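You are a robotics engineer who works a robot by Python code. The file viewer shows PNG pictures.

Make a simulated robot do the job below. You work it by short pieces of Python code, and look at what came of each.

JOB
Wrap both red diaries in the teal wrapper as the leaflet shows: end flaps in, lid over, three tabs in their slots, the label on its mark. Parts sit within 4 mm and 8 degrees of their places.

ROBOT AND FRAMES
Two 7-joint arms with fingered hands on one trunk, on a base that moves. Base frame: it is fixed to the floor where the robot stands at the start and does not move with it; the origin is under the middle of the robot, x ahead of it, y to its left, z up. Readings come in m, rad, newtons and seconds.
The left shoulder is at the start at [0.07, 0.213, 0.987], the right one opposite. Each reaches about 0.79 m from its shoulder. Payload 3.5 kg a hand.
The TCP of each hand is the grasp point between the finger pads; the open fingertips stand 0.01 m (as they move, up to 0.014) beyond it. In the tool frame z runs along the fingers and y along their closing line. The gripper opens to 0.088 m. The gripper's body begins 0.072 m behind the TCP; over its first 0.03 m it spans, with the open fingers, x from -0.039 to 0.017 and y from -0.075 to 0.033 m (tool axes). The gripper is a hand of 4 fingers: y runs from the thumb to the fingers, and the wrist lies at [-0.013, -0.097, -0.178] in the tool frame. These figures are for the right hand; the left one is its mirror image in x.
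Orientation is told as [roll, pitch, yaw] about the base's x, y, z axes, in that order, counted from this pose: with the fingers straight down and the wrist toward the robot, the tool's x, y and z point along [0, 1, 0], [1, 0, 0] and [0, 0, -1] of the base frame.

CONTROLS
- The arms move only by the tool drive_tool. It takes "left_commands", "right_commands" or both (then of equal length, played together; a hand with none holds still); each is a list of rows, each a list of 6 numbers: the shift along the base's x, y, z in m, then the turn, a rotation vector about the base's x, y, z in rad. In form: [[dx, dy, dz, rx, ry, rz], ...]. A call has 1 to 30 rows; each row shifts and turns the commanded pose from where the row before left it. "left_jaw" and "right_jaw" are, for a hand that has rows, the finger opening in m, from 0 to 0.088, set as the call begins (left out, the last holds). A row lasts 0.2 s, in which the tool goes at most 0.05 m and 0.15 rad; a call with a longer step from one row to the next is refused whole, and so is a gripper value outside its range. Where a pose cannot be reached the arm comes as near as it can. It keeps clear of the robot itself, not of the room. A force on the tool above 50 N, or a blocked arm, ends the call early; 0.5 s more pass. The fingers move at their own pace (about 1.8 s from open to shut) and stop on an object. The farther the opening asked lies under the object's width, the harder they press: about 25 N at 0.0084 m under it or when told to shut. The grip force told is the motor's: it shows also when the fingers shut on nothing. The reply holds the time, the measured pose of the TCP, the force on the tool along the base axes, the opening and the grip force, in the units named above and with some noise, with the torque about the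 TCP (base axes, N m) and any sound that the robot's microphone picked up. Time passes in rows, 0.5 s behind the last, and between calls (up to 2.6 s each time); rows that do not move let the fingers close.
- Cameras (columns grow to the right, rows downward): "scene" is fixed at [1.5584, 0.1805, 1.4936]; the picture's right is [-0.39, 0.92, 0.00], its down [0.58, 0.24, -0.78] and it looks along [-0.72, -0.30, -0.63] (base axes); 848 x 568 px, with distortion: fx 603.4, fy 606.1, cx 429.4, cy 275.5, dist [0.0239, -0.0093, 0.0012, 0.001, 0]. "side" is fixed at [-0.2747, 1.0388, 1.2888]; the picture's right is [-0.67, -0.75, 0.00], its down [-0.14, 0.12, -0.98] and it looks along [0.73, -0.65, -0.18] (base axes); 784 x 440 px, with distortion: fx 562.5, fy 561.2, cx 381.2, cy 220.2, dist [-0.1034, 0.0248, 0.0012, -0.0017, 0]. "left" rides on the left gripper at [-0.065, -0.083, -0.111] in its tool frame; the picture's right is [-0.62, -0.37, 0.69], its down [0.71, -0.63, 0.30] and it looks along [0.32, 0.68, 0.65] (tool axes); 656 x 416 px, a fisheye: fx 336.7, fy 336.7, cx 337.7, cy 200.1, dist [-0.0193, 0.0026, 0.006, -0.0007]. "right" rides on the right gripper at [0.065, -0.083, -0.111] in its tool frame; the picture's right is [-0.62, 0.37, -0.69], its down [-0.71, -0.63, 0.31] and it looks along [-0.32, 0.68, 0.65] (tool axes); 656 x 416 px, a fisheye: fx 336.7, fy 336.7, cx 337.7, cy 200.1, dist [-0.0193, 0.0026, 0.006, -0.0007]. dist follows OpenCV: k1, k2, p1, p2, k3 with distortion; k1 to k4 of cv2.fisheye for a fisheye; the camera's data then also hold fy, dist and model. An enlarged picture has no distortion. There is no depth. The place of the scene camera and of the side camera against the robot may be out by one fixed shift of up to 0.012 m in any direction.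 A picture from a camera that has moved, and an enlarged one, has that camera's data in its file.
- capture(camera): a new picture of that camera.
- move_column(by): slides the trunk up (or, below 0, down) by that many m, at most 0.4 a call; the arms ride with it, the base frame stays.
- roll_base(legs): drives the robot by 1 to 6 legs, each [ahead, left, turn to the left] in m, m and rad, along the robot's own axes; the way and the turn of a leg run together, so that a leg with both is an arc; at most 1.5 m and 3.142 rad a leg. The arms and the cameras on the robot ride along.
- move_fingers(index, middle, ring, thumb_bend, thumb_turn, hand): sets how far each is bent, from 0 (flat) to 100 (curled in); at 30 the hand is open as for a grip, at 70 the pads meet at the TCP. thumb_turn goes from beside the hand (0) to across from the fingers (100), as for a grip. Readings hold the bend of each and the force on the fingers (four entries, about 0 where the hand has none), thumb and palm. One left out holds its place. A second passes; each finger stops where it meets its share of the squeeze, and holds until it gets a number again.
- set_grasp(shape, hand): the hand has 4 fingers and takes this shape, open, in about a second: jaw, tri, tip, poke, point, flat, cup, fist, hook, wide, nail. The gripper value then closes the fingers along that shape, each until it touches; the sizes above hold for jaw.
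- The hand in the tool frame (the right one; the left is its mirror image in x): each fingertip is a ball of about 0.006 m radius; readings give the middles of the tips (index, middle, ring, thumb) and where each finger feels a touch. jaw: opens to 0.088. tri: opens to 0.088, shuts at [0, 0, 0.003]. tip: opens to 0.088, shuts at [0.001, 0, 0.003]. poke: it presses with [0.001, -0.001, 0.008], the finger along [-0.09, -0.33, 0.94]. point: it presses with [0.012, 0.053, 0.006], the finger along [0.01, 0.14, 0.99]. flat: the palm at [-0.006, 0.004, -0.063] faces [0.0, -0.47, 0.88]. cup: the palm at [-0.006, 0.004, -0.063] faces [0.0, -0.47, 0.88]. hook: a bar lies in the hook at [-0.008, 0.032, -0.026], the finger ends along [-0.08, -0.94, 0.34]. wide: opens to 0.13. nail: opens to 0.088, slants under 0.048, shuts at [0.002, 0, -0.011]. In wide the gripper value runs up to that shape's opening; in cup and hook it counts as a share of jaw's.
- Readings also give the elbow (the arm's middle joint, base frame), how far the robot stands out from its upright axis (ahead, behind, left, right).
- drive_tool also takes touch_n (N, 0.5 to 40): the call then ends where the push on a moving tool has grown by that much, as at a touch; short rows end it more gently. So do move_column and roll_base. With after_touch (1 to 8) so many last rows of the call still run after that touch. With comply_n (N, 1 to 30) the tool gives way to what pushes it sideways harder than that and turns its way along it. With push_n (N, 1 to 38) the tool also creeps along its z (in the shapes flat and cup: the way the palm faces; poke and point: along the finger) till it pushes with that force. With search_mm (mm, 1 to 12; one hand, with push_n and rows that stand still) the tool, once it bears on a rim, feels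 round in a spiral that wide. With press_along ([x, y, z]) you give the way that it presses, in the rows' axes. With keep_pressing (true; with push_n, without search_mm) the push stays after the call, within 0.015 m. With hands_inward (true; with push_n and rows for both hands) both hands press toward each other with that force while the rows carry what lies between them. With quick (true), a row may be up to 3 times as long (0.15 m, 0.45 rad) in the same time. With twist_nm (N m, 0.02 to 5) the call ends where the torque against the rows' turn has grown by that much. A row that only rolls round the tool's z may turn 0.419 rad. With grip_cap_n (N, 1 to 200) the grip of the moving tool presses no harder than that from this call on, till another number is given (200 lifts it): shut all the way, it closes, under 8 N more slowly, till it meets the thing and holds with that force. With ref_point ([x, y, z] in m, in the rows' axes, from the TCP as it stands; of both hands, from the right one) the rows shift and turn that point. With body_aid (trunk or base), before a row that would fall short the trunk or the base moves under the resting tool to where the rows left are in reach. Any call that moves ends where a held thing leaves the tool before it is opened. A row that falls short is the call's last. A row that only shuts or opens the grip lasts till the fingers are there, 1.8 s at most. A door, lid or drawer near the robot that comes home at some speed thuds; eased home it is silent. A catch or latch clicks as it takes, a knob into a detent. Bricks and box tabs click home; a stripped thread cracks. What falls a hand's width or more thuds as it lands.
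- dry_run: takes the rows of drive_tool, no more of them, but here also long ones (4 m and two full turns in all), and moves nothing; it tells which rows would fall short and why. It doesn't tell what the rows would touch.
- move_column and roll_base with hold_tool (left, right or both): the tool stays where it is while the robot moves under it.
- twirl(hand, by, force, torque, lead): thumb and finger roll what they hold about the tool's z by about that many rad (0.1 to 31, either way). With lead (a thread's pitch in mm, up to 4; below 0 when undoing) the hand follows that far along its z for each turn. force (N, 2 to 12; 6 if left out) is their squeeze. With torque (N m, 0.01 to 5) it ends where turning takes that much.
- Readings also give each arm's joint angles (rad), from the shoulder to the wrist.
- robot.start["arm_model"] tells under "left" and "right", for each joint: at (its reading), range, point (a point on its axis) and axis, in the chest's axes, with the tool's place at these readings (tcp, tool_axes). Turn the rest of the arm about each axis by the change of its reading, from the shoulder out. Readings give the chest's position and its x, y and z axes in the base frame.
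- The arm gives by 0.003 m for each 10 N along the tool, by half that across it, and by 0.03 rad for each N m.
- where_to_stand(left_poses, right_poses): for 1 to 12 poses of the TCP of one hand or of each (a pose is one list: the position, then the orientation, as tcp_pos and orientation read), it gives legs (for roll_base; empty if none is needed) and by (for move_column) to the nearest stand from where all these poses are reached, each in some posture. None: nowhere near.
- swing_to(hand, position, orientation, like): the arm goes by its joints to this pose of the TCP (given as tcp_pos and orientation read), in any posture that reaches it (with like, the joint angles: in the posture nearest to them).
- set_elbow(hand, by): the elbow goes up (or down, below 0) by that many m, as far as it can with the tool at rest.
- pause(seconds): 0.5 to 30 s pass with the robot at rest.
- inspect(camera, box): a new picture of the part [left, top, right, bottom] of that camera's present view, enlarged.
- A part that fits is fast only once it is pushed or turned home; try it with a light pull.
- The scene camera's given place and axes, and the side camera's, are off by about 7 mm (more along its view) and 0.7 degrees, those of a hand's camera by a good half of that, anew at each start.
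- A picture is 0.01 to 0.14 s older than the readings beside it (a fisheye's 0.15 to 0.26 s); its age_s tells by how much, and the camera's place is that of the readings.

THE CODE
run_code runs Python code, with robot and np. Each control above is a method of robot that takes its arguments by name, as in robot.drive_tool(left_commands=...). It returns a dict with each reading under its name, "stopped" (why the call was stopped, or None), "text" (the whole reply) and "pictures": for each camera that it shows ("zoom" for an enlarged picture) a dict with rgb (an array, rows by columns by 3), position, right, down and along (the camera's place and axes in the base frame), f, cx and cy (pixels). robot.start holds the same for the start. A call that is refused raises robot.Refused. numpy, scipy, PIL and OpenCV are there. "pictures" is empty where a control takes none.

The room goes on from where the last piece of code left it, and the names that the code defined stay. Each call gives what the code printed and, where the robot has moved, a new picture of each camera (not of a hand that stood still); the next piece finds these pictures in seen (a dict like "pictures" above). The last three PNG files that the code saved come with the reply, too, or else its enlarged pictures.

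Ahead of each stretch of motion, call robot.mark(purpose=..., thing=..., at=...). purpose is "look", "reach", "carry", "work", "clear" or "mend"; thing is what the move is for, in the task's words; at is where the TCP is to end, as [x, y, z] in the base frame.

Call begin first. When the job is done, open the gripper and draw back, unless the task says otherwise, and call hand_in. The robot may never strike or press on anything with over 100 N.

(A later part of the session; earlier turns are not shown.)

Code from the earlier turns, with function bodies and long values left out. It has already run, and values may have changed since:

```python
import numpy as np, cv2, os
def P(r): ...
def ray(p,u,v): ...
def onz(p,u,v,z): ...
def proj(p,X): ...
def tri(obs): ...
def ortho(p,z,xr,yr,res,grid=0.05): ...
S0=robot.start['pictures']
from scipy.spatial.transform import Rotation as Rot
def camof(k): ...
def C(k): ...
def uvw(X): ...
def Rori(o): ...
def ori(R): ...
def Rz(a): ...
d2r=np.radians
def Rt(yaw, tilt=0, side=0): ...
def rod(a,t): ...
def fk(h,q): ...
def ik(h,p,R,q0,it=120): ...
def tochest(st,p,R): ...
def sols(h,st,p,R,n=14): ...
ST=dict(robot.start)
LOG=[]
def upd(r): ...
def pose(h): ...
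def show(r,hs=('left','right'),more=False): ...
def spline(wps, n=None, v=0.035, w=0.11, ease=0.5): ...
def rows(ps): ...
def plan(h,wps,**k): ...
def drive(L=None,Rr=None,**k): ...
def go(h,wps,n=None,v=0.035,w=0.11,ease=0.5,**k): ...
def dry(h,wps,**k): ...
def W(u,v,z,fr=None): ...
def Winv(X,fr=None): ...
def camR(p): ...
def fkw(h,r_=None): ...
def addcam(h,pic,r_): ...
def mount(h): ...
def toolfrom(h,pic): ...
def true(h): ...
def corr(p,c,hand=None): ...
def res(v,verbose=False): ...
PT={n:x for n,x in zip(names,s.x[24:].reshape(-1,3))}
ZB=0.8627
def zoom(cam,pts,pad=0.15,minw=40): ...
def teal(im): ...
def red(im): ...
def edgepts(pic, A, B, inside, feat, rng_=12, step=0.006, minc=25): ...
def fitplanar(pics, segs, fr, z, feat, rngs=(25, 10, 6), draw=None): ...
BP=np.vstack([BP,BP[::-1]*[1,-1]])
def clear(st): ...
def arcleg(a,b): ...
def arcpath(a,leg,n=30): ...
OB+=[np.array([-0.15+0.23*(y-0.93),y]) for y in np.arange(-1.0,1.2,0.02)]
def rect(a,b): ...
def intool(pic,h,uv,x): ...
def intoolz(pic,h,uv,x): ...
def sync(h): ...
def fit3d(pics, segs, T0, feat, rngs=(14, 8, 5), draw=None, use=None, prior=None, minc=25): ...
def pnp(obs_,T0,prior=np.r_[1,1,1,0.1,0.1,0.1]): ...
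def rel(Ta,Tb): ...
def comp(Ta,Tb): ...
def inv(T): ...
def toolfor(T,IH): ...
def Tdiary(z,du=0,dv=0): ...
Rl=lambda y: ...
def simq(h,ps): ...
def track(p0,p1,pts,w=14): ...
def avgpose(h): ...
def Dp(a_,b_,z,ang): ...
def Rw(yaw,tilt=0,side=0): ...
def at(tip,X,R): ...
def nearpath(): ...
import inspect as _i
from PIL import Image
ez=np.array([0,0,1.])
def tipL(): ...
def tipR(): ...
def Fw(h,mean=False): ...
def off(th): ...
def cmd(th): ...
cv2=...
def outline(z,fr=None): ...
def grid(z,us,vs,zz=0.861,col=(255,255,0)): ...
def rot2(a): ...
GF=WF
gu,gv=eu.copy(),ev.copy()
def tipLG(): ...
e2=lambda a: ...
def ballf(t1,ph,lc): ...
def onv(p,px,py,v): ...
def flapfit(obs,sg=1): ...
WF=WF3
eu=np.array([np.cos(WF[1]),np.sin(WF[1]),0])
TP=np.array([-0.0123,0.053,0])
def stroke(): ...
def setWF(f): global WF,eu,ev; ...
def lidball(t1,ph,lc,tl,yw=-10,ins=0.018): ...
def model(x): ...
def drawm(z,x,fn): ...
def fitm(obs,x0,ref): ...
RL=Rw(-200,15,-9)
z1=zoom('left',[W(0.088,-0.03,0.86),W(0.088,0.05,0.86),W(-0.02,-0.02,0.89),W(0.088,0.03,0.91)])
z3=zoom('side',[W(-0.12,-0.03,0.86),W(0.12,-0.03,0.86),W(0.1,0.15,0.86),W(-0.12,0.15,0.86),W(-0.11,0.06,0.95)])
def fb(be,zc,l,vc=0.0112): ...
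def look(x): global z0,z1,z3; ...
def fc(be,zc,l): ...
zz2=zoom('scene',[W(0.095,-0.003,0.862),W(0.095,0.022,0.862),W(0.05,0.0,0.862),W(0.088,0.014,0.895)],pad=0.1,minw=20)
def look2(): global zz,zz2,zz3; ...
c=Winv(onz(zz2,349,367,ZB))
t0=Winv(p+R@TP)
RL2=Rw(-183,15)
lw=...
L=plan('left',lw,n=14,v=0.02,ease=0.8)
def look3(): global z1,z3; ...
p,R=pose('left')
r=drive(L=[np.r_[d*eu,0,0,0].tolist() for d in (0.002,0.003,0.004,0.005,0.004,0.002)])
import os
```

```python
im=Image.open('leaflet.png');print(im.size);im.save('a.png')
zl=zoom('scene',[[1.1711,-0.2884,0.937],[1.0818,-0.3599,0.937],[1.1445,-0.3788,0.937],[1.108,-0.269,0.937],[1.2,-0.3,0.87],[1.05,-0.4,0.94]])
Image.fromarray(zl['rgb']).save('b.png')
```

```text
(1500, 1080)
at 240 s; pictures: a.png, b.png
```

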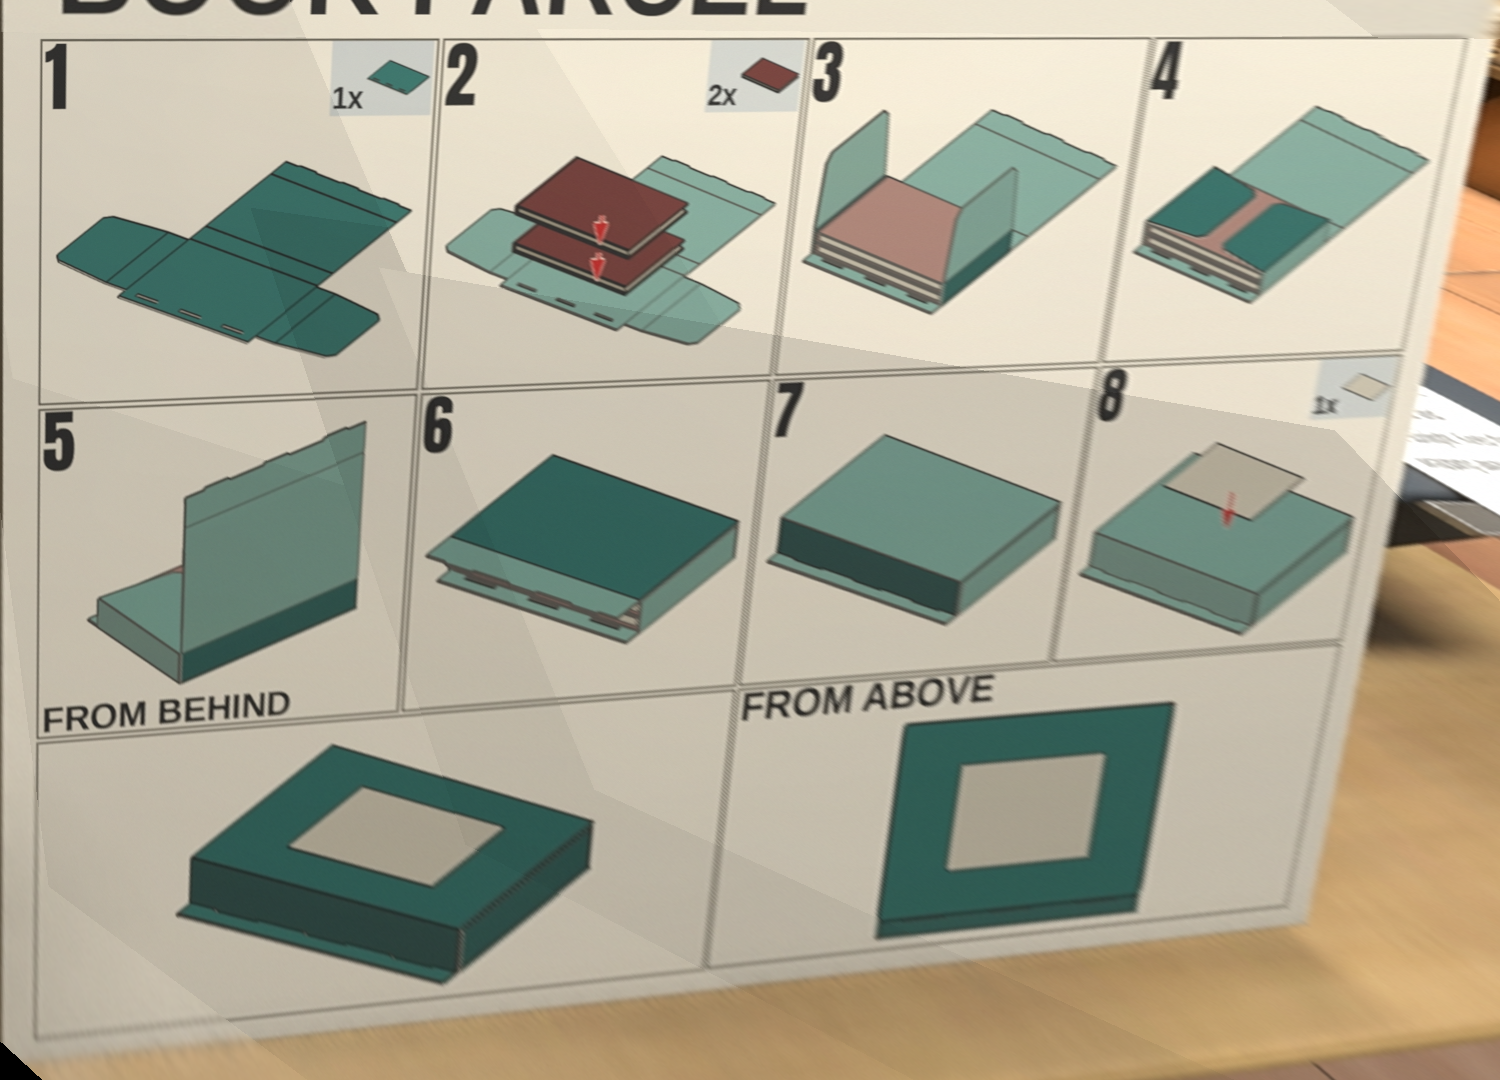

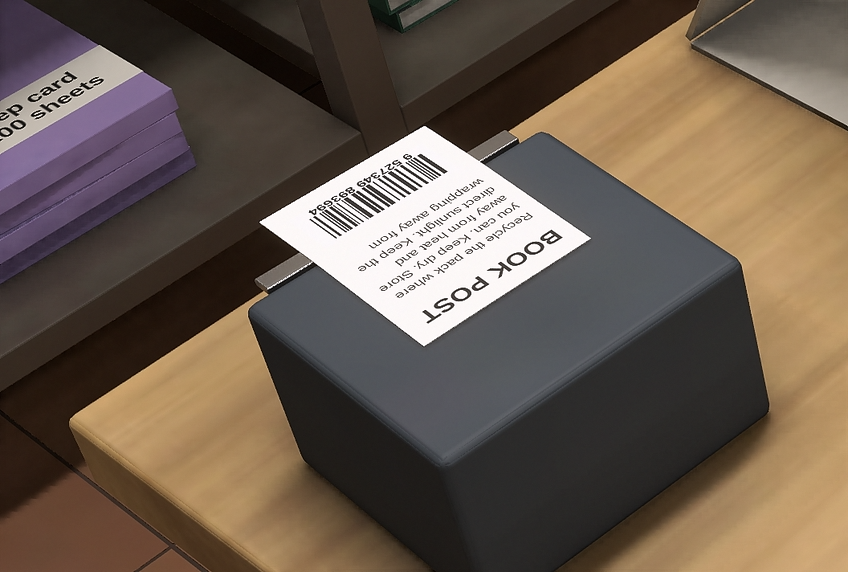

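```python
print(OB);
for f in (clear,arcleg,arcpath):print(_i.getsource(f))
print(robot.start['stands out'],robot.start['right_tcp_pos'],robot.start['right_orientation'],robot.start['right_joint angles'],robot.start['left_joint angles'],robot.start['chest position'],ST['trunk travel left (down, up)'])
print([ (r_['t'],r_['robot x, y, heading']) for i,r_ in enumerate(LOG) if i==0 or np.abs(np.array(r_['robot x, y, heading'])-LOG[i-1]['robot x, y, heading']).max()>0.01])
print(os.listdir('pics')[:10],len(os.listdir('pics')))
```

```text
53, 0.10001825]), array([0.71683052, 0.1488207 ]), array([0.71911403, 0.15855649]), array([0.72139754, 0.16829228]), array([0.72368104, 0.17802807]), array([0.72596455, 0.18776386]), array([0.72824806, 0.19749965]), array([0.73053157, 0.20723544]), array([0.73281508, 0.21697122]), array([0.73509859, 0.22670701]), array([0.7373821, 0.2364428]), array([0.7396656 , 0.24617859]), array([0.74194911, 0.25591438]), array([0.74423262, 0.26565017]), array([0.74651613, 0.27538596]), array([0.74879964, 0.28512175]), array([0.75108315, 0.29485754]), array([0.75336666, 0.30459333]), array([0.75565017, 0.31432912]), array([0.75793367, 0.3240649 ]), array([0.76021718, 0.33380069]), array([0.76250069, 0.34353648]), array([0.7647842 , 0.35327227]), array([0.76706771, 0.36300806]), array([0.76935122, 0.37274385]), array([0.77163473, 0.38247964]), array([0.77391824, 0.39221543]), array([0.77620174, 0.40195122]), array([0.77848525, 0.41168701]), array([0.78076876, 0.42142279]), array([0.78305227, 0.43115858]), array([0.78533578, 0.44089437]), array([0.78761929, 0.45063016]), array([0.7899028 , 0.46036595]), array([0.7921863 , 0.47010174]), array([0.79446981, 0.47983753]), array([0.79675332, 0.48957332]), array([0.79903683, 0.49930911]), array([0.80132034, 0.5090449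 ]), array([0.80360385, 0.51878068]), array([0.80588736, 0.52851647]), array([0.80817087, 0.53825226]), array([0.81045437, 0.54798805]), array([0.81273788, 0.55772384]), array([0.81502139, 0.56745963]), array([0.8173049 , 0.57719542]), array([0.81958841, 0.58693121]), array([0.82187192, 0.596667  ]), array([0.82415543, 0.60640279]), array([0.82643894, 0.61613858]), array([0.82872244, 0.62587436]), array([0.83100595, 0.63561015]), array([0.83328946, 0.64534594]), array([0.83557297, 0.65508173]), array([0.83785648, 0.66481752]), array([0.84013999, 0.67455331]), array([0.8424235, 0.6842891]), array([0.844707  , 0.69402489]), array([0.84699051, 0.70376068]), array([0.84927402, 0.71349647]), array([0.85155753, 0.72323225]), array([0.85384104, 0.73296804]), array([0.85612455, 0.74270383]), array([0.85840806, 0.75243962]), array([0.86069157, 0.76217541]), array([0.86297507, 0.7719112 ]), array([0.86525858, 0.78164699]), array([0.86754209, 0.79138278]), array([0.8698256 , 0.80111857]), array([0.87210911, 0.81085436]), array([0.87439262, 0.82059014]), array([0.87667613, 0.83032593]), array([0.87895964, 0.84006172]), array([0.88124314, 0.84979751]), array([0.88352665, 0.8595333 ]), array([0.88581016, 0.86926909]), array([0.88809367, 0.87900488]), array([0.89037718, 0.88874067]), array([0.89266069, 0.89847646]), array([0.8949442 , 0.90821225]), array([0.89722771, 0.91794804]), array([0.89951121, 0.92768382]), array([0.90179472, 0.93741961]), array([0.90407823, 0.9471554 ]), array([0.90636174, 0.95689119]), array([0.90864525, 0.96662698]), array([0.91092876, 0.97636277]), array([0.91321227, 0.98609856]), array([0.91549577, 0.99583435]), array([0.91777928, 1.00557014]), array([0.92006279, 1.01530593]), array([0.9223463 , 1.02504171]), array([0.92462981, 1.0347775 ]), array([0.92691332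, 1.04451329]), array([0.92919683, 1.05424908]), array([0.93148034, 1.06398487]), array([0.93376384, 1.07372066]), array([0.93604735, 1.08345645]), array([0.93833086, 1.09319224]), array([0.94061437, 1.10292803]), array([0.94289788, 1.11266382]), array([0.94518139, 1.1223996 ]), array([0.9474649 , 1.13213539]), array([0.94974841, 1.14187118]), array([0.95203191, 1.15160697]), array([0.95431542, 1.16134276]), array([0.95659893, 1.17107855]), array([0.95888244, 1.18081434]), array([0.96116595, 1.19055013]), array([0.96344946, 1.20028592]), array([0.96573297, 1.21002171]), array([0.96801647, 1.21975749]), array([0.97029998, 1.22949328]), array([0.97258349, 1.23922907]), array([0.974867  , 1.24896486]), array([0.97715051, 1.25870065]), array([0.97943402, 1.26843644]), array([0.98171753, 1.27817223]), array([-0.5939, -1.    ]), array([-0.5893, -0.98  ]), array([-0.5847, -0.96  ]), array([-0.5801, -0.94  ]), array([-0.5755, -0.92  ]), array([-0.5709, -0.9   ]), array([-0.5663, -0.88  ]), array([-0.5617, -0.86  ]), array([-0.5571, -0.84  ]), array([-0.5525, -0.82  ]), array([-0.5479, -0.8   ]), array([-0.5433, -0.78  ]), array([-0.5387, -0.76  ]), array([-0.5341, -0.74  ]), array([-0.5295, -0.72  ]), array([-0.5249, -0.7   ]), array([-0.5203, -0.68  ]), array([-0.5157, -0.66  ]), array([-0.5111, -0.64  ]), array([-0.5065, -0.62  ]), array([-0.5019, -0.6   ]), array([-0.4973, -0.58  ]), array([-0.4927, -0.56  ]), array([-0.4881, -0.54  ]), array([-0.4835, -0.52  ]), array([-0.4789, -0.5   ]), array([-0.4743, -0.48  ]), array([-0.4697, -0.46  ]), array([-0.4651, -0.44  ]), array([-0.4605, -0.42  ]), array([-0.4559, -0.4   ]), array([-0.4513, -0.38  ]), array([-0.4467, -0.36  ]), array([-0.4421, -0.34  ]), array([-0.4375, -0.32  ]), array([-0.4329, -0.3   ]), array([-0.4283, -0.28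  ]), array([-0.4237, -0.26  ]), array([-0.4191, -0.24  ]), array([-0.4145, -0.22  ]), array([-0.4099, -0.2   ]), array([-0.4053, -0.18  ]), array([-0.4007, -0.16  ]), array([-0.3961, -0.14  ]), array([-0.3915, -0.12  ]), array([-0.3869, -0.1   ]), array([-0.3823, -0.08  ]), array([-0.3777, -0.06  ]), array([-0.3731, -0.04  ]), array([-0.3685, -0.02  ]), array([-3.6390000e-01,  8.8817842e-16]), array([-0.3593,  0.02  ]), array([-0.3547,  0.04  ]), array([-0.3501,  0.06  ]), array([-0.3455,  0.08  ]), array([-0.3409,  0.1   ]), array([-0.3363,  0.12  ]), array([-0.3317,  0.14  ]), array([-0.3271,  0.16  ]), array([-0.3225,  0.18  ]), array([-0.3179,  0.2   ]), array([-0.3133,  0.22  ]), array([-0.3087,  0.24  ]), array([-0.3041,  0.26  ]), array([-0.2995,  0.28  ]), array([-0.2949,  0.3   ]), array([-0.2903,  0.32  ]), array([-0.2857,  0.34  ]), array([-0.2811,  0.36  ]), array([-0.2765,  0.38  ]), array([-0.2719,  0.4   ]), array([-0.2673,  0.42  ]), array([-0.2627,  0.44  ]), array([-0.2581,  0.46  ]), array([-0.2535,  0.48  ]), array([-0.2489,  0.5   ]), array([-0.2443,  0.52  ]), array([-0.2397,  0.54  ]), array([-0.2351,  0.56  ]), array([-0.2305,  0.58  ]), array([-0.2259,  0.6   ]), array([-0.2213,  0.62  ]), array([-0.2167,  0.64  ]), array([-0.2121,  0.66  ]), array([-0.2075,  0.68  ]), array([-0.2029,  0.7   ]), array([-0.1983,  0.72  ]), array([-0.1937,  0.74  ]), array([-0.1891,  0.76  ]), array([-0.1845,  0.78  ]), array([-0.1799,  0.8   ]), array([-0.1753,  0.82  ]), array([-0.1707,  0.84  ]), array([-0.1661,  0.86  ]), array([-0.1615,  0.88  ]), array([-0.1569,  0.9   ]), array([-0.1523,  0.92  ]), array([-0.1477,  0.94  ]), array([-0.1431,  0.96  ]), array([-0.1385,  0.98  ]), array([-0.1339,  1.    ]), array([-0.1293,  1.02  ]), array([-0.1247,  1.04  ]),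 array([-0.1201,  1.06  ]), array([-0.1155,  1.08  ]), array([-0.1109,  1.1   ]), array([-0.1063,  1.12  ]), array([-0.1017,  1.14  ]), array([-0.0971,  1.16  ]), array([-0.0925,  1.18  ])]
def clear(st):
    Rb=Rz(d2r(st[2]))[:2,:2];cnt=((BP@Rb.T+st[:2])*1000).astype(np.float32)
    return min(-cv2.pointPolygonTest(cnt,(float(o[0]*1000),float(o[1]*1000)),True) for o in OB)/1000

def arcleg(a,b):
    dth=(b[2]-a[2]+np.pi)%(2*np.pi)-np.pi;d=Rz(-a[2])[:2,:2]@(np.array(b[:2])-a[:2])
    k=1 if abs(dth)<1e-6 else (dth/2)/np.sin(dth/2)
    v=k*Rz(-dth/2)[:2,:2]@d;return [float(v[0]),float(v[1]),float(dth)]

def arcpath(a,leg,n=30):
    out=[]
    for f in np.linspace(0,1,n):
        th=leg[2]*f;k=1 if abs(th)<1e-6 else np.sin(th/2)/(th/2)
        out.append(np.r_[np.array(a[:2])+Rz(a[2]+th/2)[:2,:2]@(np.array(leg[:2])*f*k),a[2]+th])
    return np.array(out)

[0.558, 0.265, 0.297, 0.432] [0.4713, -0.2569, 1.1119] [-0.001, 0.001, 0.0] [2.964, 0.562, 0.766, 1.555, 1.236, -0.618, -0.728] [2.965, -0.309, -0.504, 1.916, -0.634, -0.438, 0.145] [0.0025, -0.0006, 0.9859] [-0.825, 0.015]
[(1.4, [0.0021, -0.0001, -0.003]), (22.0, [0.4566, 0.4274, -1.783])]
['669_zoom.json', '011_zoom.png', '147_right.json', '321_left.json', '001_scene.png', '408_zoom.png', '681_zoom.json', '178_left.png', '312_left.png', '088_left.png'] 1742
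at 240 s; pictures: none, as the robot has not moved
```

```python
print(BP.round(3).tolist());print(len(OB),[o.round(3).tolist() for o in OB[:3]])
fs=sorted(f for f in os.listdir('pics') if f.endswith('png'));print(fs[:60])
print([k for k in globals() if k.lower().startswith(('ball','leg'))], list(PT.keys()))
Image.fromarray(np.vstack([S0['left']['rgb'],S0['right']['rgb']])).save('a.png')
Image.fromarray(S0['side']['rgb']).resize((1568,880)).save('b.png')
```

```text
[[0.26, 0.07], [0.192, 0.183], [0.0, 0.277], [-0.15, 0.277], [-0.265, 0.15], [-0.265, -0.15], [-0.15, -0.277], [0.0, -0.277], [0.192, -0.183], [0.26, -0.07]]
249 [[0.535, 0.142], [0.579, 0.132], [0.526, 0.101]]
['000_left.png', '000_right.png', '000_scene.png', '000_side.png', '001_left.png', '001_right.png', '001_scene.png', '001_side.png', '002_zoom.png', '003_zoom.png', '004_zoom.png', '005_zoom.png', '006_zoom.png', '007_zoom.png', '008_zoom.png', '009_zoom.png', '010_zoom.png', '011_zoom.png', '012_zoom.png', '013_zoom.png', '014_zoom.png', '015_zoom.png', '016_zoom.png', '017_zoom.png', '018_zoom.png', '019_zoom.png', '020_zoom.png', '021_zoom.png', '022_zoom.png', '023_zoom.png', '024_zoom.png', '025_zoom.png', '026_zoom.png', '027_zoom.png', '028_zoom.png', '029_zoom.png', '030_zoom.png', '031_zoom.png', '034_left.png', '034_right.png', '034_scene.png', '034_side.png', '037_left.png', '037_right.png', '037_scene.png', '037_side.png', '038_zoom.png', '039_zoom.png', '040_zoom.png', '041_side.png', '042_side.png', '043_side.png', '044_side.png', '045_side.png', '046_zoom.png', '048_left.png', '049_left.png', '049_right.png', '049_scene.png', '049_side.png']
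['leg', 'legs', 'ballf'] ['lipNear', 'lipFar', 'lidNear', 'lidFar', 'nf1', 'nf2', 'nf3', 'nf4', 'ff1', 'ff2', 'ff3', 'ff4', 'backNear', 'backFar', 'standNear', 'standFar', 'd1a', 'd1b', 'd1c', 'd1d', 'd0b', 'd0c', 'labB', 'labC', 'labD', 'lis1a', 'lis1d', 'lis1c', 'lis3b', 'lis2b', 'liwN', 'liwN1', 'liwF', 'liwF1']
at 240 s; pictures: a.png, b.png
```

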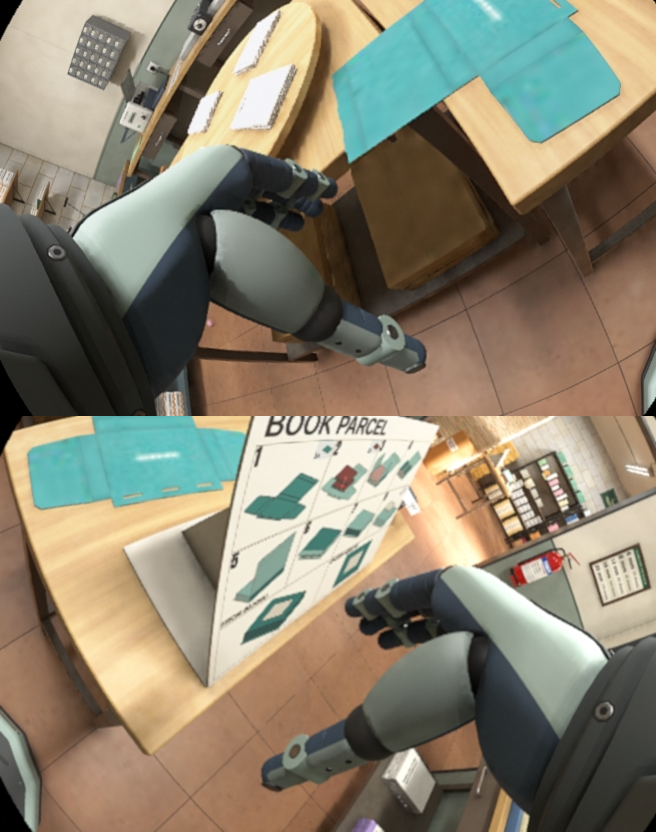

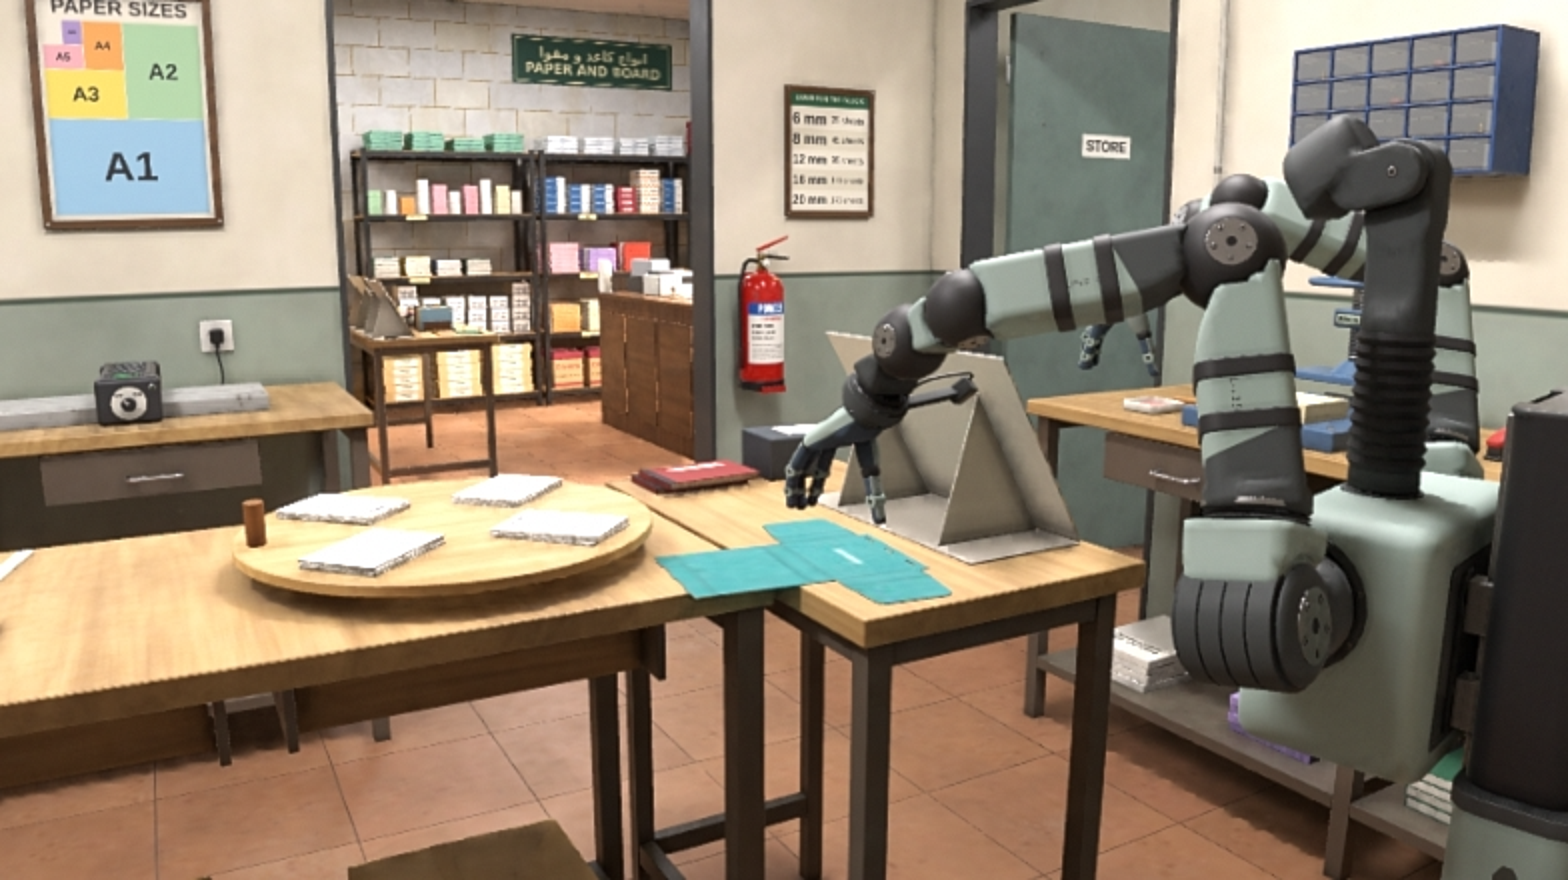

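```python
import json
print(open('pics/049_left.json').read()[:600])
B0=np.array([-0.165,-0.305,0.025]);cands=[]
def loadpic(f):
    j=json.load(open('pics/'+f[:-4]+'.json'));p={k:(np.array(v) if isinstance(v,list) else v) for k,v in j.items()};p['rgb']=np.array(Image.open('pics/'+f).convert('RGB'));return p
for f in fs:
    if 'zoom' in f:continue
    j=json.load(open('pics/'+f[:-4]+'.json'));p={k:(np.array(v) if isinstance(v,list) else v) for k,v in j.items()}
    try:
        if (B0-p['position'])@p['along']<=0.1:continue
        q=proj(p,B0)[0]
    except Exception as e:continue
    if 5<q[0]<2*p['cx']-25 and 5<q[1]<2*p['cy']:cands.append((f,q.round().tolist(),p['position'].round(2).tolist()))
seenp=[];out=[]
for c in cands:
    if c[2] not in seenp:seenp.append(c[2]);out.append(c)
print(len(out),out)
tiles=[]
for f,q,_ in out[:24]:
    im=Image.open('pics/'+f).convert('RGB').crop((q[0]-40,q[1]-40,q[0]+40,q[1]+40)).resize((240,240),Image.BICUBIC);a=np.array(im);cv2.putText(a,f,(2,14),0,0.5,(255,255,0),1);tiles.append(a)
while len(tiles)%6:tiles.append(np.zeros((240,240,3),np.uint8))
Image.fromarray(np.vstack([np.hstack(tiles[i:i+6]) for i in range(0,len(tiles),6)])).save('a.png')
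```

```text
{"position": [0.5818, -0.0062, 0.9799], "right": [-0.5494, -0.4567, -0.6998], "down": [-0.332, 0.8878, -0.3189], "along": [0.7668, 0.0572, -0.6393], "f": 336.7, "cx": 337.7, "cy": 200.1, "fy": 336.7, "dist": [-0.0193, 0.0026, 0.006, -0.0007], "model": "fisheye", "age_s": 0.174}
16 [('000_scene.png', [487.0, 281.0], [1.56, 0.18, 1.49]), ('066_right.png', [200.0, 272.0], [0.19, 0.09, 1.29]), ('095_right.png', [199.0, 272.0], [0.19, 0.08, 1.29]), ('153_right.png', [199.0, 272.0], [0.19, 0.09, 1.3]), ('192_right.png', [200.0, 271.0], [0.18, 0.09, 1.29]), ('500_left.png', [404.0, 222.0], [0.95, 0.12, 0.94]), ('508_left.png', [417.0, 234.0], [0.9, 0.12, 0.96]), ('522_left.png', [452.0, 269.0], [0.79, 0.08, 0.94]), ('534_left.png', [453.0, 269.0], [0.79, 0.07, 0.94]), ('565_left.png', [410.0, 287.0], [0.83, -0.05, 0.97]), ('582_left.png', [364.0, 295.0], [0.83, -0.03, 0.98]), ('594_left.png', [356.0, 294.0], [0.83, -0.02, 0.96]), ('619_left.png', [358.0, 292.0], [0.83, -0.01, 0.96]), ('645_left.png', [357.0, 293.0], [0.83, -0.01, 0.95]), ('709_left.png', [408.0, 216.0], [0.9, 0.12, 0.95]), ('719_left.png', [409.0, 214.0], [0.92, 0.13, 0.95])]
at 240 s; pictures: a.png
```

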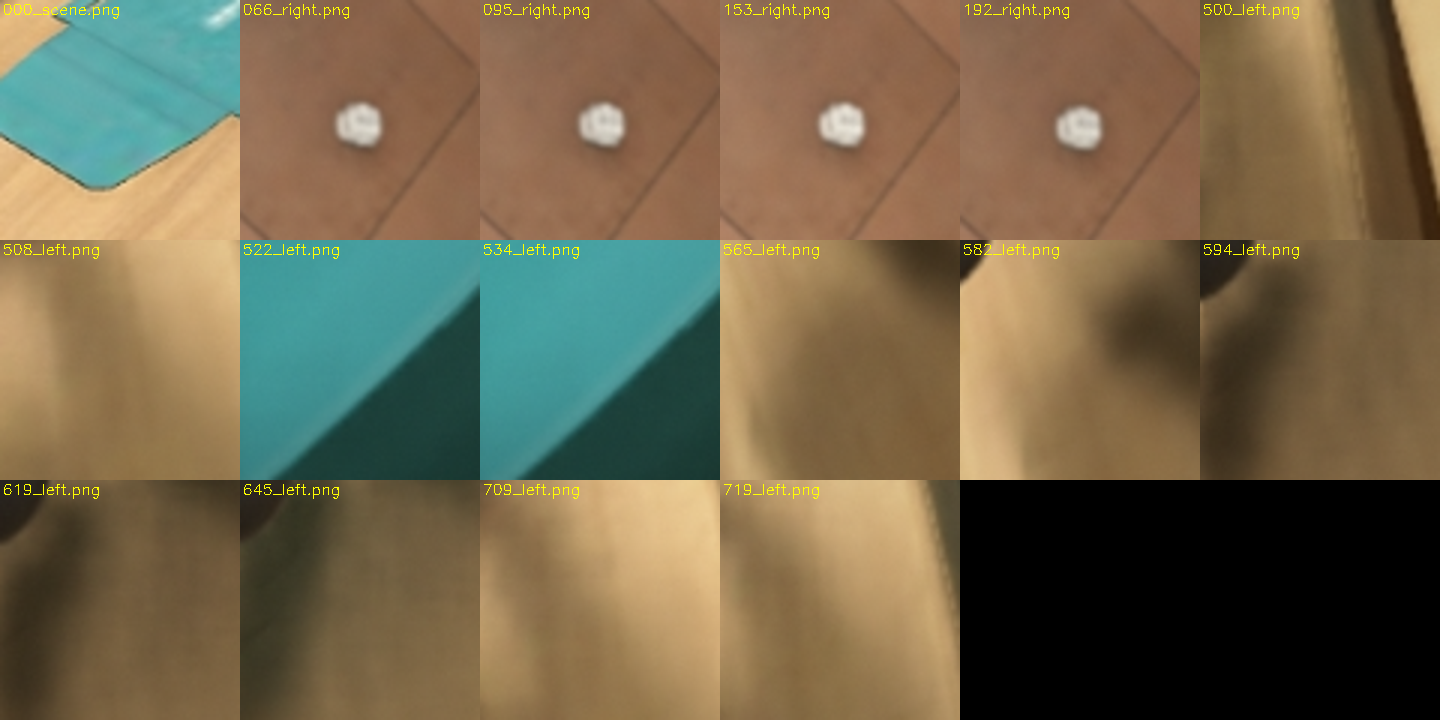

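```python
def stG(u,v,h,z=1.26):X=W(u,v,0,GF);return [X[0],X[1],np.degrees(GF[1])+h,z]
LC=(np.array([1.0818,-0.3599,0.937])+[1.1445,-0.3788,0.937])/2;LY=73.4;ld=np.array([np.cos(d2r(LY)),np.sin(d2r(LY)),0])
Rp=Rt(LY+180,-88);pp=LC+0.012*ld
print(Rp.round(2))
for u,h,z in[(0.0,30,1.26),(0.1,30,1.26),(0.1,60,1.26),(0.2,45,1.26),(0.2,80,1.26),(0.3,60,1.26),(0.1,45,1.15)]:
    st=stG(u,-0.57,h,z);a=sols('right',st,pp,Rp,20);b=sols('right',st,pp-0.06*ld,Rp,12)
    print((u,h,z),a[:2],b[:1])
print('place')
Rq=Rw(180,-68);pq=W(0.047,0.071,0.893)-Rq@np.array([0,0,0.082])
for u,v,h in[(-0.44,-0.1,0),(-0.44,0.05,0),(-0.44,0.15,-15),(-0.44,0.2,-30),(-0.44,-0.15,10),(-0.45,-0.25,15)]:
    st=stG(u,v,h);a=sols('right',st,pq,Rq,20);print((u,v,h),a[:2])
    for yw in(-60,-90,-120):
        X,R=at(TP,W(0.043,0.071,0.90),Rw(yw,12));print('    L',yw,sols('left',st,X,R,10)[:1])
```

```text
[[ 0.96 -0.01  0.29]
 [-0.29 -0.03  0.96]
 [ 0.   -1.   -0.03]]
(0.0, 30, 1.26) [(0.61, [1.29, 0.21, 1.33, 0.91, 0.31, -0.2, 1.36], [0.89, -0.73, 1.17]), (0.58, [1.09, 0.18, 1.93, 0.81, 0.66, -0.02, 0.86], [0.88, -0.72, 1.13])] [(0.84, [1.32, 0.44, 1.28, 1.22, 0.25, -0.12, 1.37], [0.9, -0.79, 1.18])]
(0.1, 30, 1.26) [(0.68, [1.33, 0.28, 1.24, 1.37, 0.23, 0.16, 1.5], [0.99, -0.77, 1.18]), (0.29, [0.74, 0.19, 2.28, 1.3, 0.74, 0.46, 0.76], [0.92, -0.77, 1.06])] [(0.87, [1.36, 0.47, 1.17, 1.61, 0.17, 0.22, 1.48], [1.0, -0.83, 1.19])]
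(0.1, 60, 1.26) [(0.63, [1.61, 0.93, 0.71, 1.88, -0.15, 0.4, 1.64], [1.08, -0.73, 1.25]), (0.63, [1.61, 0.93, 0.71, 1.88, -0.15, 0.4, 1.63], [1.08, -0.73, 1.25])] [(0.48, [1.78, 0.98, 0.36, 2.03, -0.38, 0.42, 1.54], [1.08, -0.75, 1.27])]
(0.2, 45, 1.26) [(0.65, [1.69, 0.26, 0.59, 1.86, -0.18, 0.63, 1.98], [1.13, -0.69, 1.27]), (0.65, [1.39, 0.51, 1.05, 1.87, 0.07, 0.62, 1.66], [1.14, -0.76, 1.2])] [(0.45, [1.39, 0.68, 0.96, 2.06, -0.08, 0.68, 1.51], [1.14, -0.81, 1.2])]
(0.2, 80, 1.26) [(0.25, [1.74, 0.62, -0.18, 2.24, -1.21, 0.88, 1.53], [1.17, -0.52, 1.27]), (0.25, [1.7, 1.05, 0.18, 2.26, -0.8, 0.79, 1.37], [1.2, -0.63, 1.25])] [(0.14, [-0.37, -0.17, -2.32, 2.37, 1.33, 0.72, 0.6], [0.84, -0.73, 0.98])]
(0.3, 60, 1.26) [(0.37, [1.51, 0.44, 0.73, 2.14, -0.18, 1.08, 1.85], [1.25, -0.64, 1.22]), (0.37, [1.41, 0.52, 0.84, 2.14, -0.18, 1.07, 1.71], [1.25, -0.67, 1.2])] [(0.22, [1.29, 0.54, 0.6, 2.29, -1.02, 1.11, 0.99], [1.25, -0.68, 1.17])]
(0.1, 45, 1.15) [(0.67, [1.41, 0.77, 1.53, 1.85, 0.56, 0.34, 1.66], [1.04, -0.8, 1.11]), (0.66, [1.62, 0.73, 1.23, 1.86, 0.4, 0.3, 1.76], [1.05, -0.79, 1.15])] [(0.47, [1.23, 0.96, 1.74, 2.04, 0.64, 0.38, 1.59], [1.02, -0.86, 1.09])]
place
(-0.44, -0.1, 0) [(0.28, [0.48, -0.13, 1.86, 1.66, -0.22, 1.57, 0.7], [0.35, -0.21, 1.01]), (0.22, [0.49, -0.18, 2.09, 1.6, 0.8, 1.57, 1.49], [0.36, -0.2, 1.01])]
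    L -60 [(0.53, [1.91, 0.64, -0.11, 1.98, -0.76, 0.32, -1.47], [0.58, 0.29, 1.31])]
    L -90 [(0.87, [1.75, 0.99, 0.52, 1.64, -0.13, -0.43, -1.91], [0.54, 0.36, 1.27])]
    L -120 [(1.0, [1.62, 0.68, 0.48, 1.15, -0.29, -1.01, -1.98], [0.58, 0.29, 1.25])]
(-0.44, 0.05, 0) [(0.41, [0.31, 0.28, 1.97, 2.11, -0.6, 1.59, 0.23], [0.32, -0.17, 0.99]), (0.07, [1.96, -0.29, 0.68, 2.11, 0.63, 0.62, -2.93], [0.52, -0.06, 1.35])]
    L -60 [(0.45, [1.86, 0.15, 0.09, 2.06, -0.63, 0.75, -1.11], [0.64, 0.29, 1.32])]
    L -90 [(0.75, [1.82, 0.41, 0.22, 1.76, -0.54, 0.01, -1.5], [0.64, 0.36, 1.3])]
    L -120 [(0.92, [1.55, 0.55, 0.85, 1.33, 0.13, -0.71, -2.09], [0.64, 0.38, 1.24])]
(-0.44, 0.15, -15) [(0.44, [1.47, 0.3, 1.19, 2.07, 0.91, 0.74, 2.47], [0.42, -0.19, 1.22]), (0.43, [1.32, 0.36, 1.36, 2.06, 1.04, 0.78, 2.39], [0.41, -0.19, 1.18])]
    L -60 [(0.35, [1.37, 0.8, 0.94, 2.16, -0.1, 0.97, -1.48], [0.7, 0.44, 1.2])]
    L -90 [(0.55, [1.63, 0.82, 0.68, 1.96, -0.13, 0.25, -1.69], [0.71, 0.45, 1.25])]
    L -120 [(0.45, [0.86, 0.76, 2.12, 1.47, 1.0, -0.2, -2.52], [0.67, 0.45, 1.12])]
(-0.44, 0.2, -30) [(0.55, [1.6, 0.14, 1.04, 1.93, 0.64, 0.51, 2.23], [0.36, -0.14, 1.26]), (0.44, [1.74, 0.04, 0.87, 1.94, 0.48, 0.47, 2.34], [0.38, -0.12, 1.29])]
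    L -60 [(0.26, [1.87, 0.17, 0.12, 2.25, -0.21, 1.2, -0.48], [0.7, 0.21, 1.32])]
    L -90 [(0.43, [1.84, 0.26, -0.26, 2.05, -1.04, 0.57, -1.34], [0.72, 0.24, 1.31])]
    L -120 [(0.61, [0.81, 1.09, 1.95, 1.73, 0.65, -0.19, -2.27], [0.73, 0.47, 1.16])]
(-0.44, -0.15, 10) [(0.26, [0.55, -0.14, 1.82, 1.57, -0.51, 1.6, 0.61], [0.39, -0.22, 1.02]), (0.19, [0.56, -0.21, 1.74, 1.49, -1.02, 1.59, 0.18], [0.39, -0.2, 1.02])]
    L -60 [(0.7, [0.95, 1.14, 1.69, 1.81, 0.36, 0.07, -1.97], [0.41, 0.39, 1.18])]
    L -90 [(1.11, [1.69, 0.71, 0.46, 1.37, -0.32, -0.61, -1.76], [0.51, 0.31, 1.26])]
    L -120 [(0.37, [1.27, 0.4, 0.65, 0.4, -0.78, -1.42, -1.52], [0.53, 0.22, 1.16])]
(-0.45, -0.25, 15) [(0.03, [0.67, -0.37, 1.99, 1.14, 0.03, 1.46, 1.08], [0.38, -0.23, 1.06]), (0.02, [0.65, -0.38, 1.98, 1.14, -0.09, 1.46, 0.97], [0.38, -0.23, 1.06])]
    L -60 [(1.05, [1.74, 0.8, 0.39, 1.47, -0.36, -0.28, -1.54], [0.42, 0.26, 1.27])]
    L -90 [(0.82, [1.45, 0.67, 0.81, 0.85, -0.05, -1.03, -1.97], [0.45, 0.23, 1.21])]
    L -120 []
at 240 s; pictures: none, as the robot has not moved
```

```python
def stnow():return [ST['chest position'][0],ST['chest position'][1],np.degrees(ST['robot x, y, heading'][2]),ST['chest position'][2]]
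def RB(a,l,z,st=None):
    st=st or stnow();return np.r_[np.array(st[:2])+rot2(d2r(st[2]))@[a,l],z]
def fkq(h,q):
    A=np.array(ST['chest axes']).T;c=np.array(ST['chest position']);x,Rx,pts,_=fk(h,np.array(q));return c+A@x,A@Rx
st=stnow();hd=st[2]
for h in('left','right'):p,R=avgpose(h);ST[h+'_tcp_pos']=p.tolist()
pR,RR0=pose('right');pL,RL0=pose('left')
tR=(RB(0.43,-0.06,1.20),Rt(hd+38+180,-85));tL=(RB(0.33,0.22,1.22),Rt(hd-65,14))
sR=sols('right',st,*tR,24);print(sR[:5]);print(sols('left',st,*tL,12)[:3],ST['right_joint angles'],ST['left_joint angles'])
```

```text
[]
[(0.16, [1.68, 1.57, 2.18, 2.35, 1.07, -0.67, -1.45], [0.94, 0.23, 1.28]), (0.16, [-0.48, 1.57, -1.94, 2.35, 1.07, -0.67, -1.45], [0.94, 0.23, 1.28]), (0.09, [1.39, 1.57, 2.47, 2.35, 1.07, -0.67, -1.45], [0.94, 0.23, 1.28])] [1.492, -0.168, 0.948, 1.464, 0.166, 0.253, -1.34] [1.95, 1.258, -0.246, 1.431, -0.675, -0.908, -2.072]
at 240 s; pictures: none, as the robot has not moved
```

```python
tR=(RB(0.50,0.0,1.20),Rt(hd+38+180,-85));tL=(RB(0.41,0.27,1.21),Rt(hd-65,14))
qR=np.array(ST['right_joint angles']);qL=np.array(ST['left_joint angles'])
sR=sols('right',st,*tR,24);print(sR[:4]);sL=sols('left',st,*tL,12);print(sL[:3])
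q1=np.array(min([s for s in sR if s[0]>0.2],key=lambda s:np.abs(np.array(s[1])-qR).sum())[1]);print(q1)
wR=[(pR+0.004*ez,RR0),(pR+0.03*ez-0.005*eu,RR0)]
qa=simq('right',[wR[-1]])[0][0]
for f_ in (0.25,0.5,0.75):
    x,Rx=fkq('right',qa+(q1-qa)*f_);print(Winv(x,GF))
    zmin=0.92+0.30*np.sin(f_*np.pi/2)**0.9;wR.append((np.r_[(wR[1][0]*(1-f_)+tR[0]*f_)[:2]-0.06*np.sin(f_*np.pi)*gu[:2],zmin],Rx))
wR.append(tR)
wL=[(pL+0.02*eu+0.03*ez,RL0),(pL*0.5+tL[0]*0.5+0.02*eu+0.03*ez+0.03*gv,Rot.from_matrix([RL0,tL[1]]).mean().as_matrix()),tL]
ps=spline([pose('right')]+wR,n=30,ease=0.6)
for i,(q,e,pts) in enumerate(simq('right',ps)):
    if i%3==0:print(i,q.round(2),round(e,4),'tcp',Winv(ps[i][0],GF),'wr',Winv(pts[5],GF))
Rr=rows(ps);L=plan('left',wL,n=16)
print(np.abs(np.linalg.norm(np.array(Rr)[:,3:],axis=1)).max(),[Winv(w[0],GF) for w in wL])
print(robot.dry_run(left_commands=L+[[0]*6]*14,right_commands=Rr)['text'])
```

```text
[(0.35, [2.02, 0.58, 1.48, 2.17, 1.0, 0.29, 2.53], [0.05, 0.2, 1.38]), (0.34, [2.16, 0.56, 1.31, 2.18, 0.86, 0.26, 2.56], [0.06, 0.21, 1.41]), (0.34, [2.11, 0.57, 1.37, 2.17, 0.92, 0.27, 2.55], [0.06, 0.21, 1.39]), (0.34, [2.1, 0.57, 1.39, 2.17, 0.93, 0.28, 2.54], [0.06, 0.21, 1.39])]
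[(0.14, [2.82, 0.31, -0.69, 1.95, -1.17, -0.66, -1.06], [0.73, 0.19, 1.52]), (0.03, [2.94, 1.35, 0.57, 1.98, 0.87, -0.74, -1.73], [0.92, 0.21, 1.34]), (0.0, [-1.15, 1.72, -1.45, 1.95, 1.16, -0.67, -1.81], [0.92, 0.19, 1.3])]
[2.54 0.36 0.81 2.2  0.4  0.2  2.68]
[-0.1013 -0.0165  0.981 ]
[-0.1401 -0.0579  1.0594]
[-0.1948 -0.0951  1.1372]
0 [ 1.49 -0.16  0.95  1.46  0.16  0.25 -1.34] 0.0 tcp [-0.056   0.0211  0.8863] wr [-0.1818  0.0337  1.045 ]
3 [ 1.61 -0.07  1.05  1.61  0.27  0.26 -1.18] 0.0 tcp [-0.0698  0.0157  0.9404] wr [-0.1966  0.0286  1.0983]
6 [ 1.69  0.1   1.17  1.78  0.42  0.28 -0.86] 0.0 tcp [-0.1049  0.004   0.9922] wr [-0.2344  0.0186  1.1477]
9 [ 1.76  0.29  1.27  1.92  0.58  0.24 -0.46] 0.0 tcp [-0.1511 -0.0116  1.0417] wr [-0.2829  0.0066  1.1949]
12 [1.82 0.47 1.37 2.03 0.71 0.21 0.  ] 0.0 tcp [-0.1909 -0.028   1.0941] wr [-0.3298  0.0034  1.2386]
15 [1.89 0.59 1.46 2.1  0.85 0.15 0.51] 0.0 tcp [-0.2237 -0.0449  1.1393] wr [-0.3638  0.0046  1.2775]
18 [1.93 0.66 1.53 2.15 0.93 0.13 1.01] 0.0 tcp [-0.2455 -0.0616  1.1798] wr [-0.3857  0.0121  1.3065]
21 [1.96 0.67 1.57 2.17 1.02 0.14 1.51] 0.0 tcp [-0.2582 -0.0774  1.1994] wr [-0.3888  0.0193  1.3209]
24 [1.93 0.66 1.59 2.19 1.04 0.23 1.92] 0.0 tcp [-0.2645 -0.0909  1.1998] wr [-0.3863  0.0247  1.3136]
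27 [1.92 0.62 1.6  2.18 1.07 0.28 2.27] 0.0 tcp [-0.2672 -0.1019  1.2   ] wr [-0.3773  0.0269  1.3115]
30 [1.92 0.58 1.61 2.16 1.1  0.31 2.5 ] 0.0001 tcp [-0.2673 -0.1091  1.2   ] wr [-0.368   0.0268  1.3119]
0.16131157048387268 [array([0.1692, 0.1294, 0.8965]), array([0.0928, 0.0956, 1.0682]), array([-0.0019, -0.0062,  1.21  ])]
every row is in reach
left fingertips at the last pose, as now bent (base frame): [[0.582, -0.032, 1.223], [0.653, -0.036, 1.256], [0.659, -0.048, 1.26], [0.612, -0.022, 1.238]]
right fingertips at the last pose, as now bent (base frame): [[0.341, -0.065, 1.141], [0.338, -0.016, 1.202], [0.348, -0.007, 1.204], [0.328, -0.047, 1.169]]
at 240 s; pictures: scene, side
```

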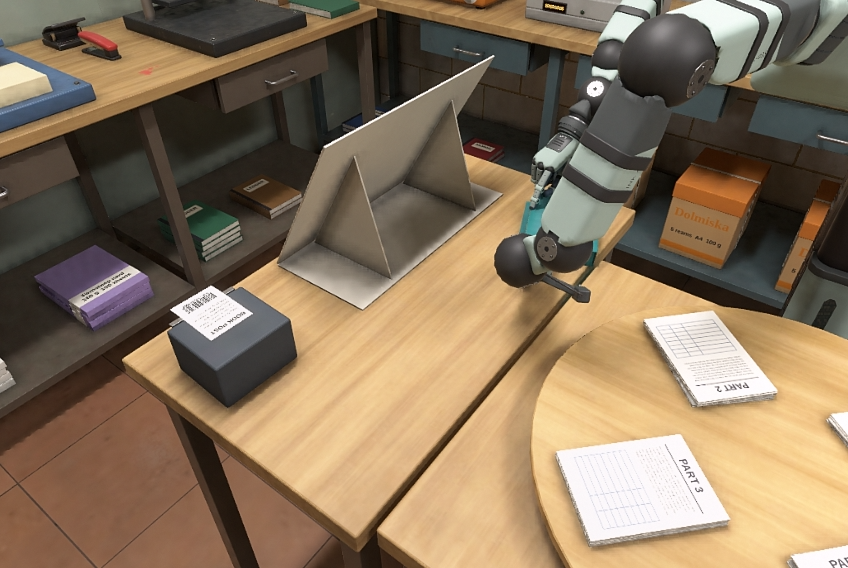

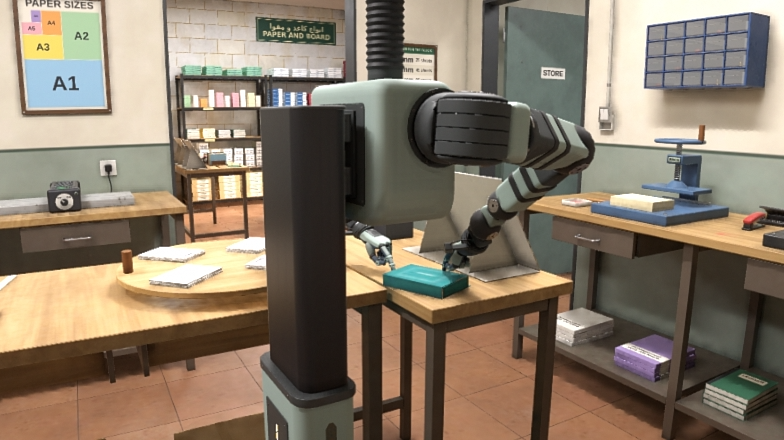

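```python
robot.mark(purpose='clear',thing='wrapped parcel',at=(pR+0.05*ez-0.012*eu).tolist())
Rr=plan('right',[(pR+0.005*ez,RR0),(pR+0.02*ez-0.002*eu,RR0),(pR+0.05*ez-0.014*eu,RR0)],n=6,ease=0.3)
L=plan('left',[(pL+0.02*eu+0.04*ez,RL0)],n=6,ease=0.3)
r=drive(L=L,Rr=Rr);show(r)
z3=zoom('side',[W(-0.1,-0.01,0.86),W(0.1,-0.01,0.86),W(0.1,0.14,0.86),W(-0.1,0.14,0.86),W(0.0,0.0,0.90)])
Image.fromarray(z3['rgb']).save('c.png')
z1=zoom('left',[W(0.1,0.135,0.858),W(0.08,0.135,0.858),W(0.08,0.135,0.897),W(0.1,0.0,0.86),W(0.08,0.0,0.89)],pad=0.1,minw=20)
Image.fromarray(z1['rgb']).save('a.png')
z2=zoom('right',[W(-0.088,0.0,0.86),W(-0.088,0.135,0.86),W(0.088,0.135,0.89),W(0.088,0.01,0.89)],pad=0.1)
Image.fromarray(z2['rgb']).save('b.png')
for a,l,z,yw,tl in[(0.42,0.22,1.2,-60,45),(0.44,0.25,1.2,-50,55),(0.42,0.2,1.2,-70,35),(0.46,0.27,1.2,-60,40)]:print((a,l,z,yw,tl),sols('left',st,RB(a,l,z),Rt(hd+yw,tl),12)[:2])
```

```text
t 241.9 stopped: None
left p [0.8352, 0.0542, 0.9062] o [-0.1, -15.1, -174.0] F [0.4, -0.2, 0.2] w 0.0001 g 0.1 ff [0.1, 0.0, 0.0, 0.1, 0.1, 0.0]
right p [0.5753, 0.0061, 0.9298] o [0.1, -8.1, -26.9] F [-0.2, 0.4, 0.3] w 0.0805 g 0.1 ff [0.0, 0.0, 0.0, 0.1, 0.0, 0.0]
  >> left joints allow a turn about the tool's z of: [1.571, -5.934]
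  >> right joints allow a turn about the tool's z of: [1.047, -1.222]
(0.42, 0.22, 1.2, -60, 45) [(0.33, [1.95, 1.69, 1.25, 2.18, 0.24, -0.55, -1.66], [0.94, 0.25, 1.25]), (0.33, [0.88, 1.72, 2.19, 2.18, 0.04, -0.55, -1.61], [0.94, 0.25, 1.29])]
(0.44, 0.25, 1.2, -50, 55) [(0.34, [1.44, 1.74, 1.5, 2.17, -0.17, -0.45, -1.66], [0.95, 0.27, 1.26]), (0.34, [0.92, 1.76, 1.93, 2.17, -0.31, -0.45, -1.63], [0.94, 0.27, 1.29])]
(0.42, 0.2, 1.2, -70, 35) [(0.16, [2.67, 0.48, -0.53, 2.02, -1.31, -0.49, -1.2], [0.77, 0.15, 1.48]), (0.07, [2.63, 0.43, -0.57, 2.01, -1.39, -0.47, -1.18], [0.76, 0.14, 1.48])]
(0.46, 0.27, 1.2, -60, 40) [(0.6, [1.4, 1.58, 1.86, 1.92, 0.37, -0.7, -1.71], [0.94, 0.23, 1.27]), (0.14, [2.63, 0.67, -0.55, 1.81, -1.33, -0.47, -1.1], [0.82, 0.14, 1.45])]
at 242 s; pictures: scene, right, left, side, c.png, a.png, b.png
```

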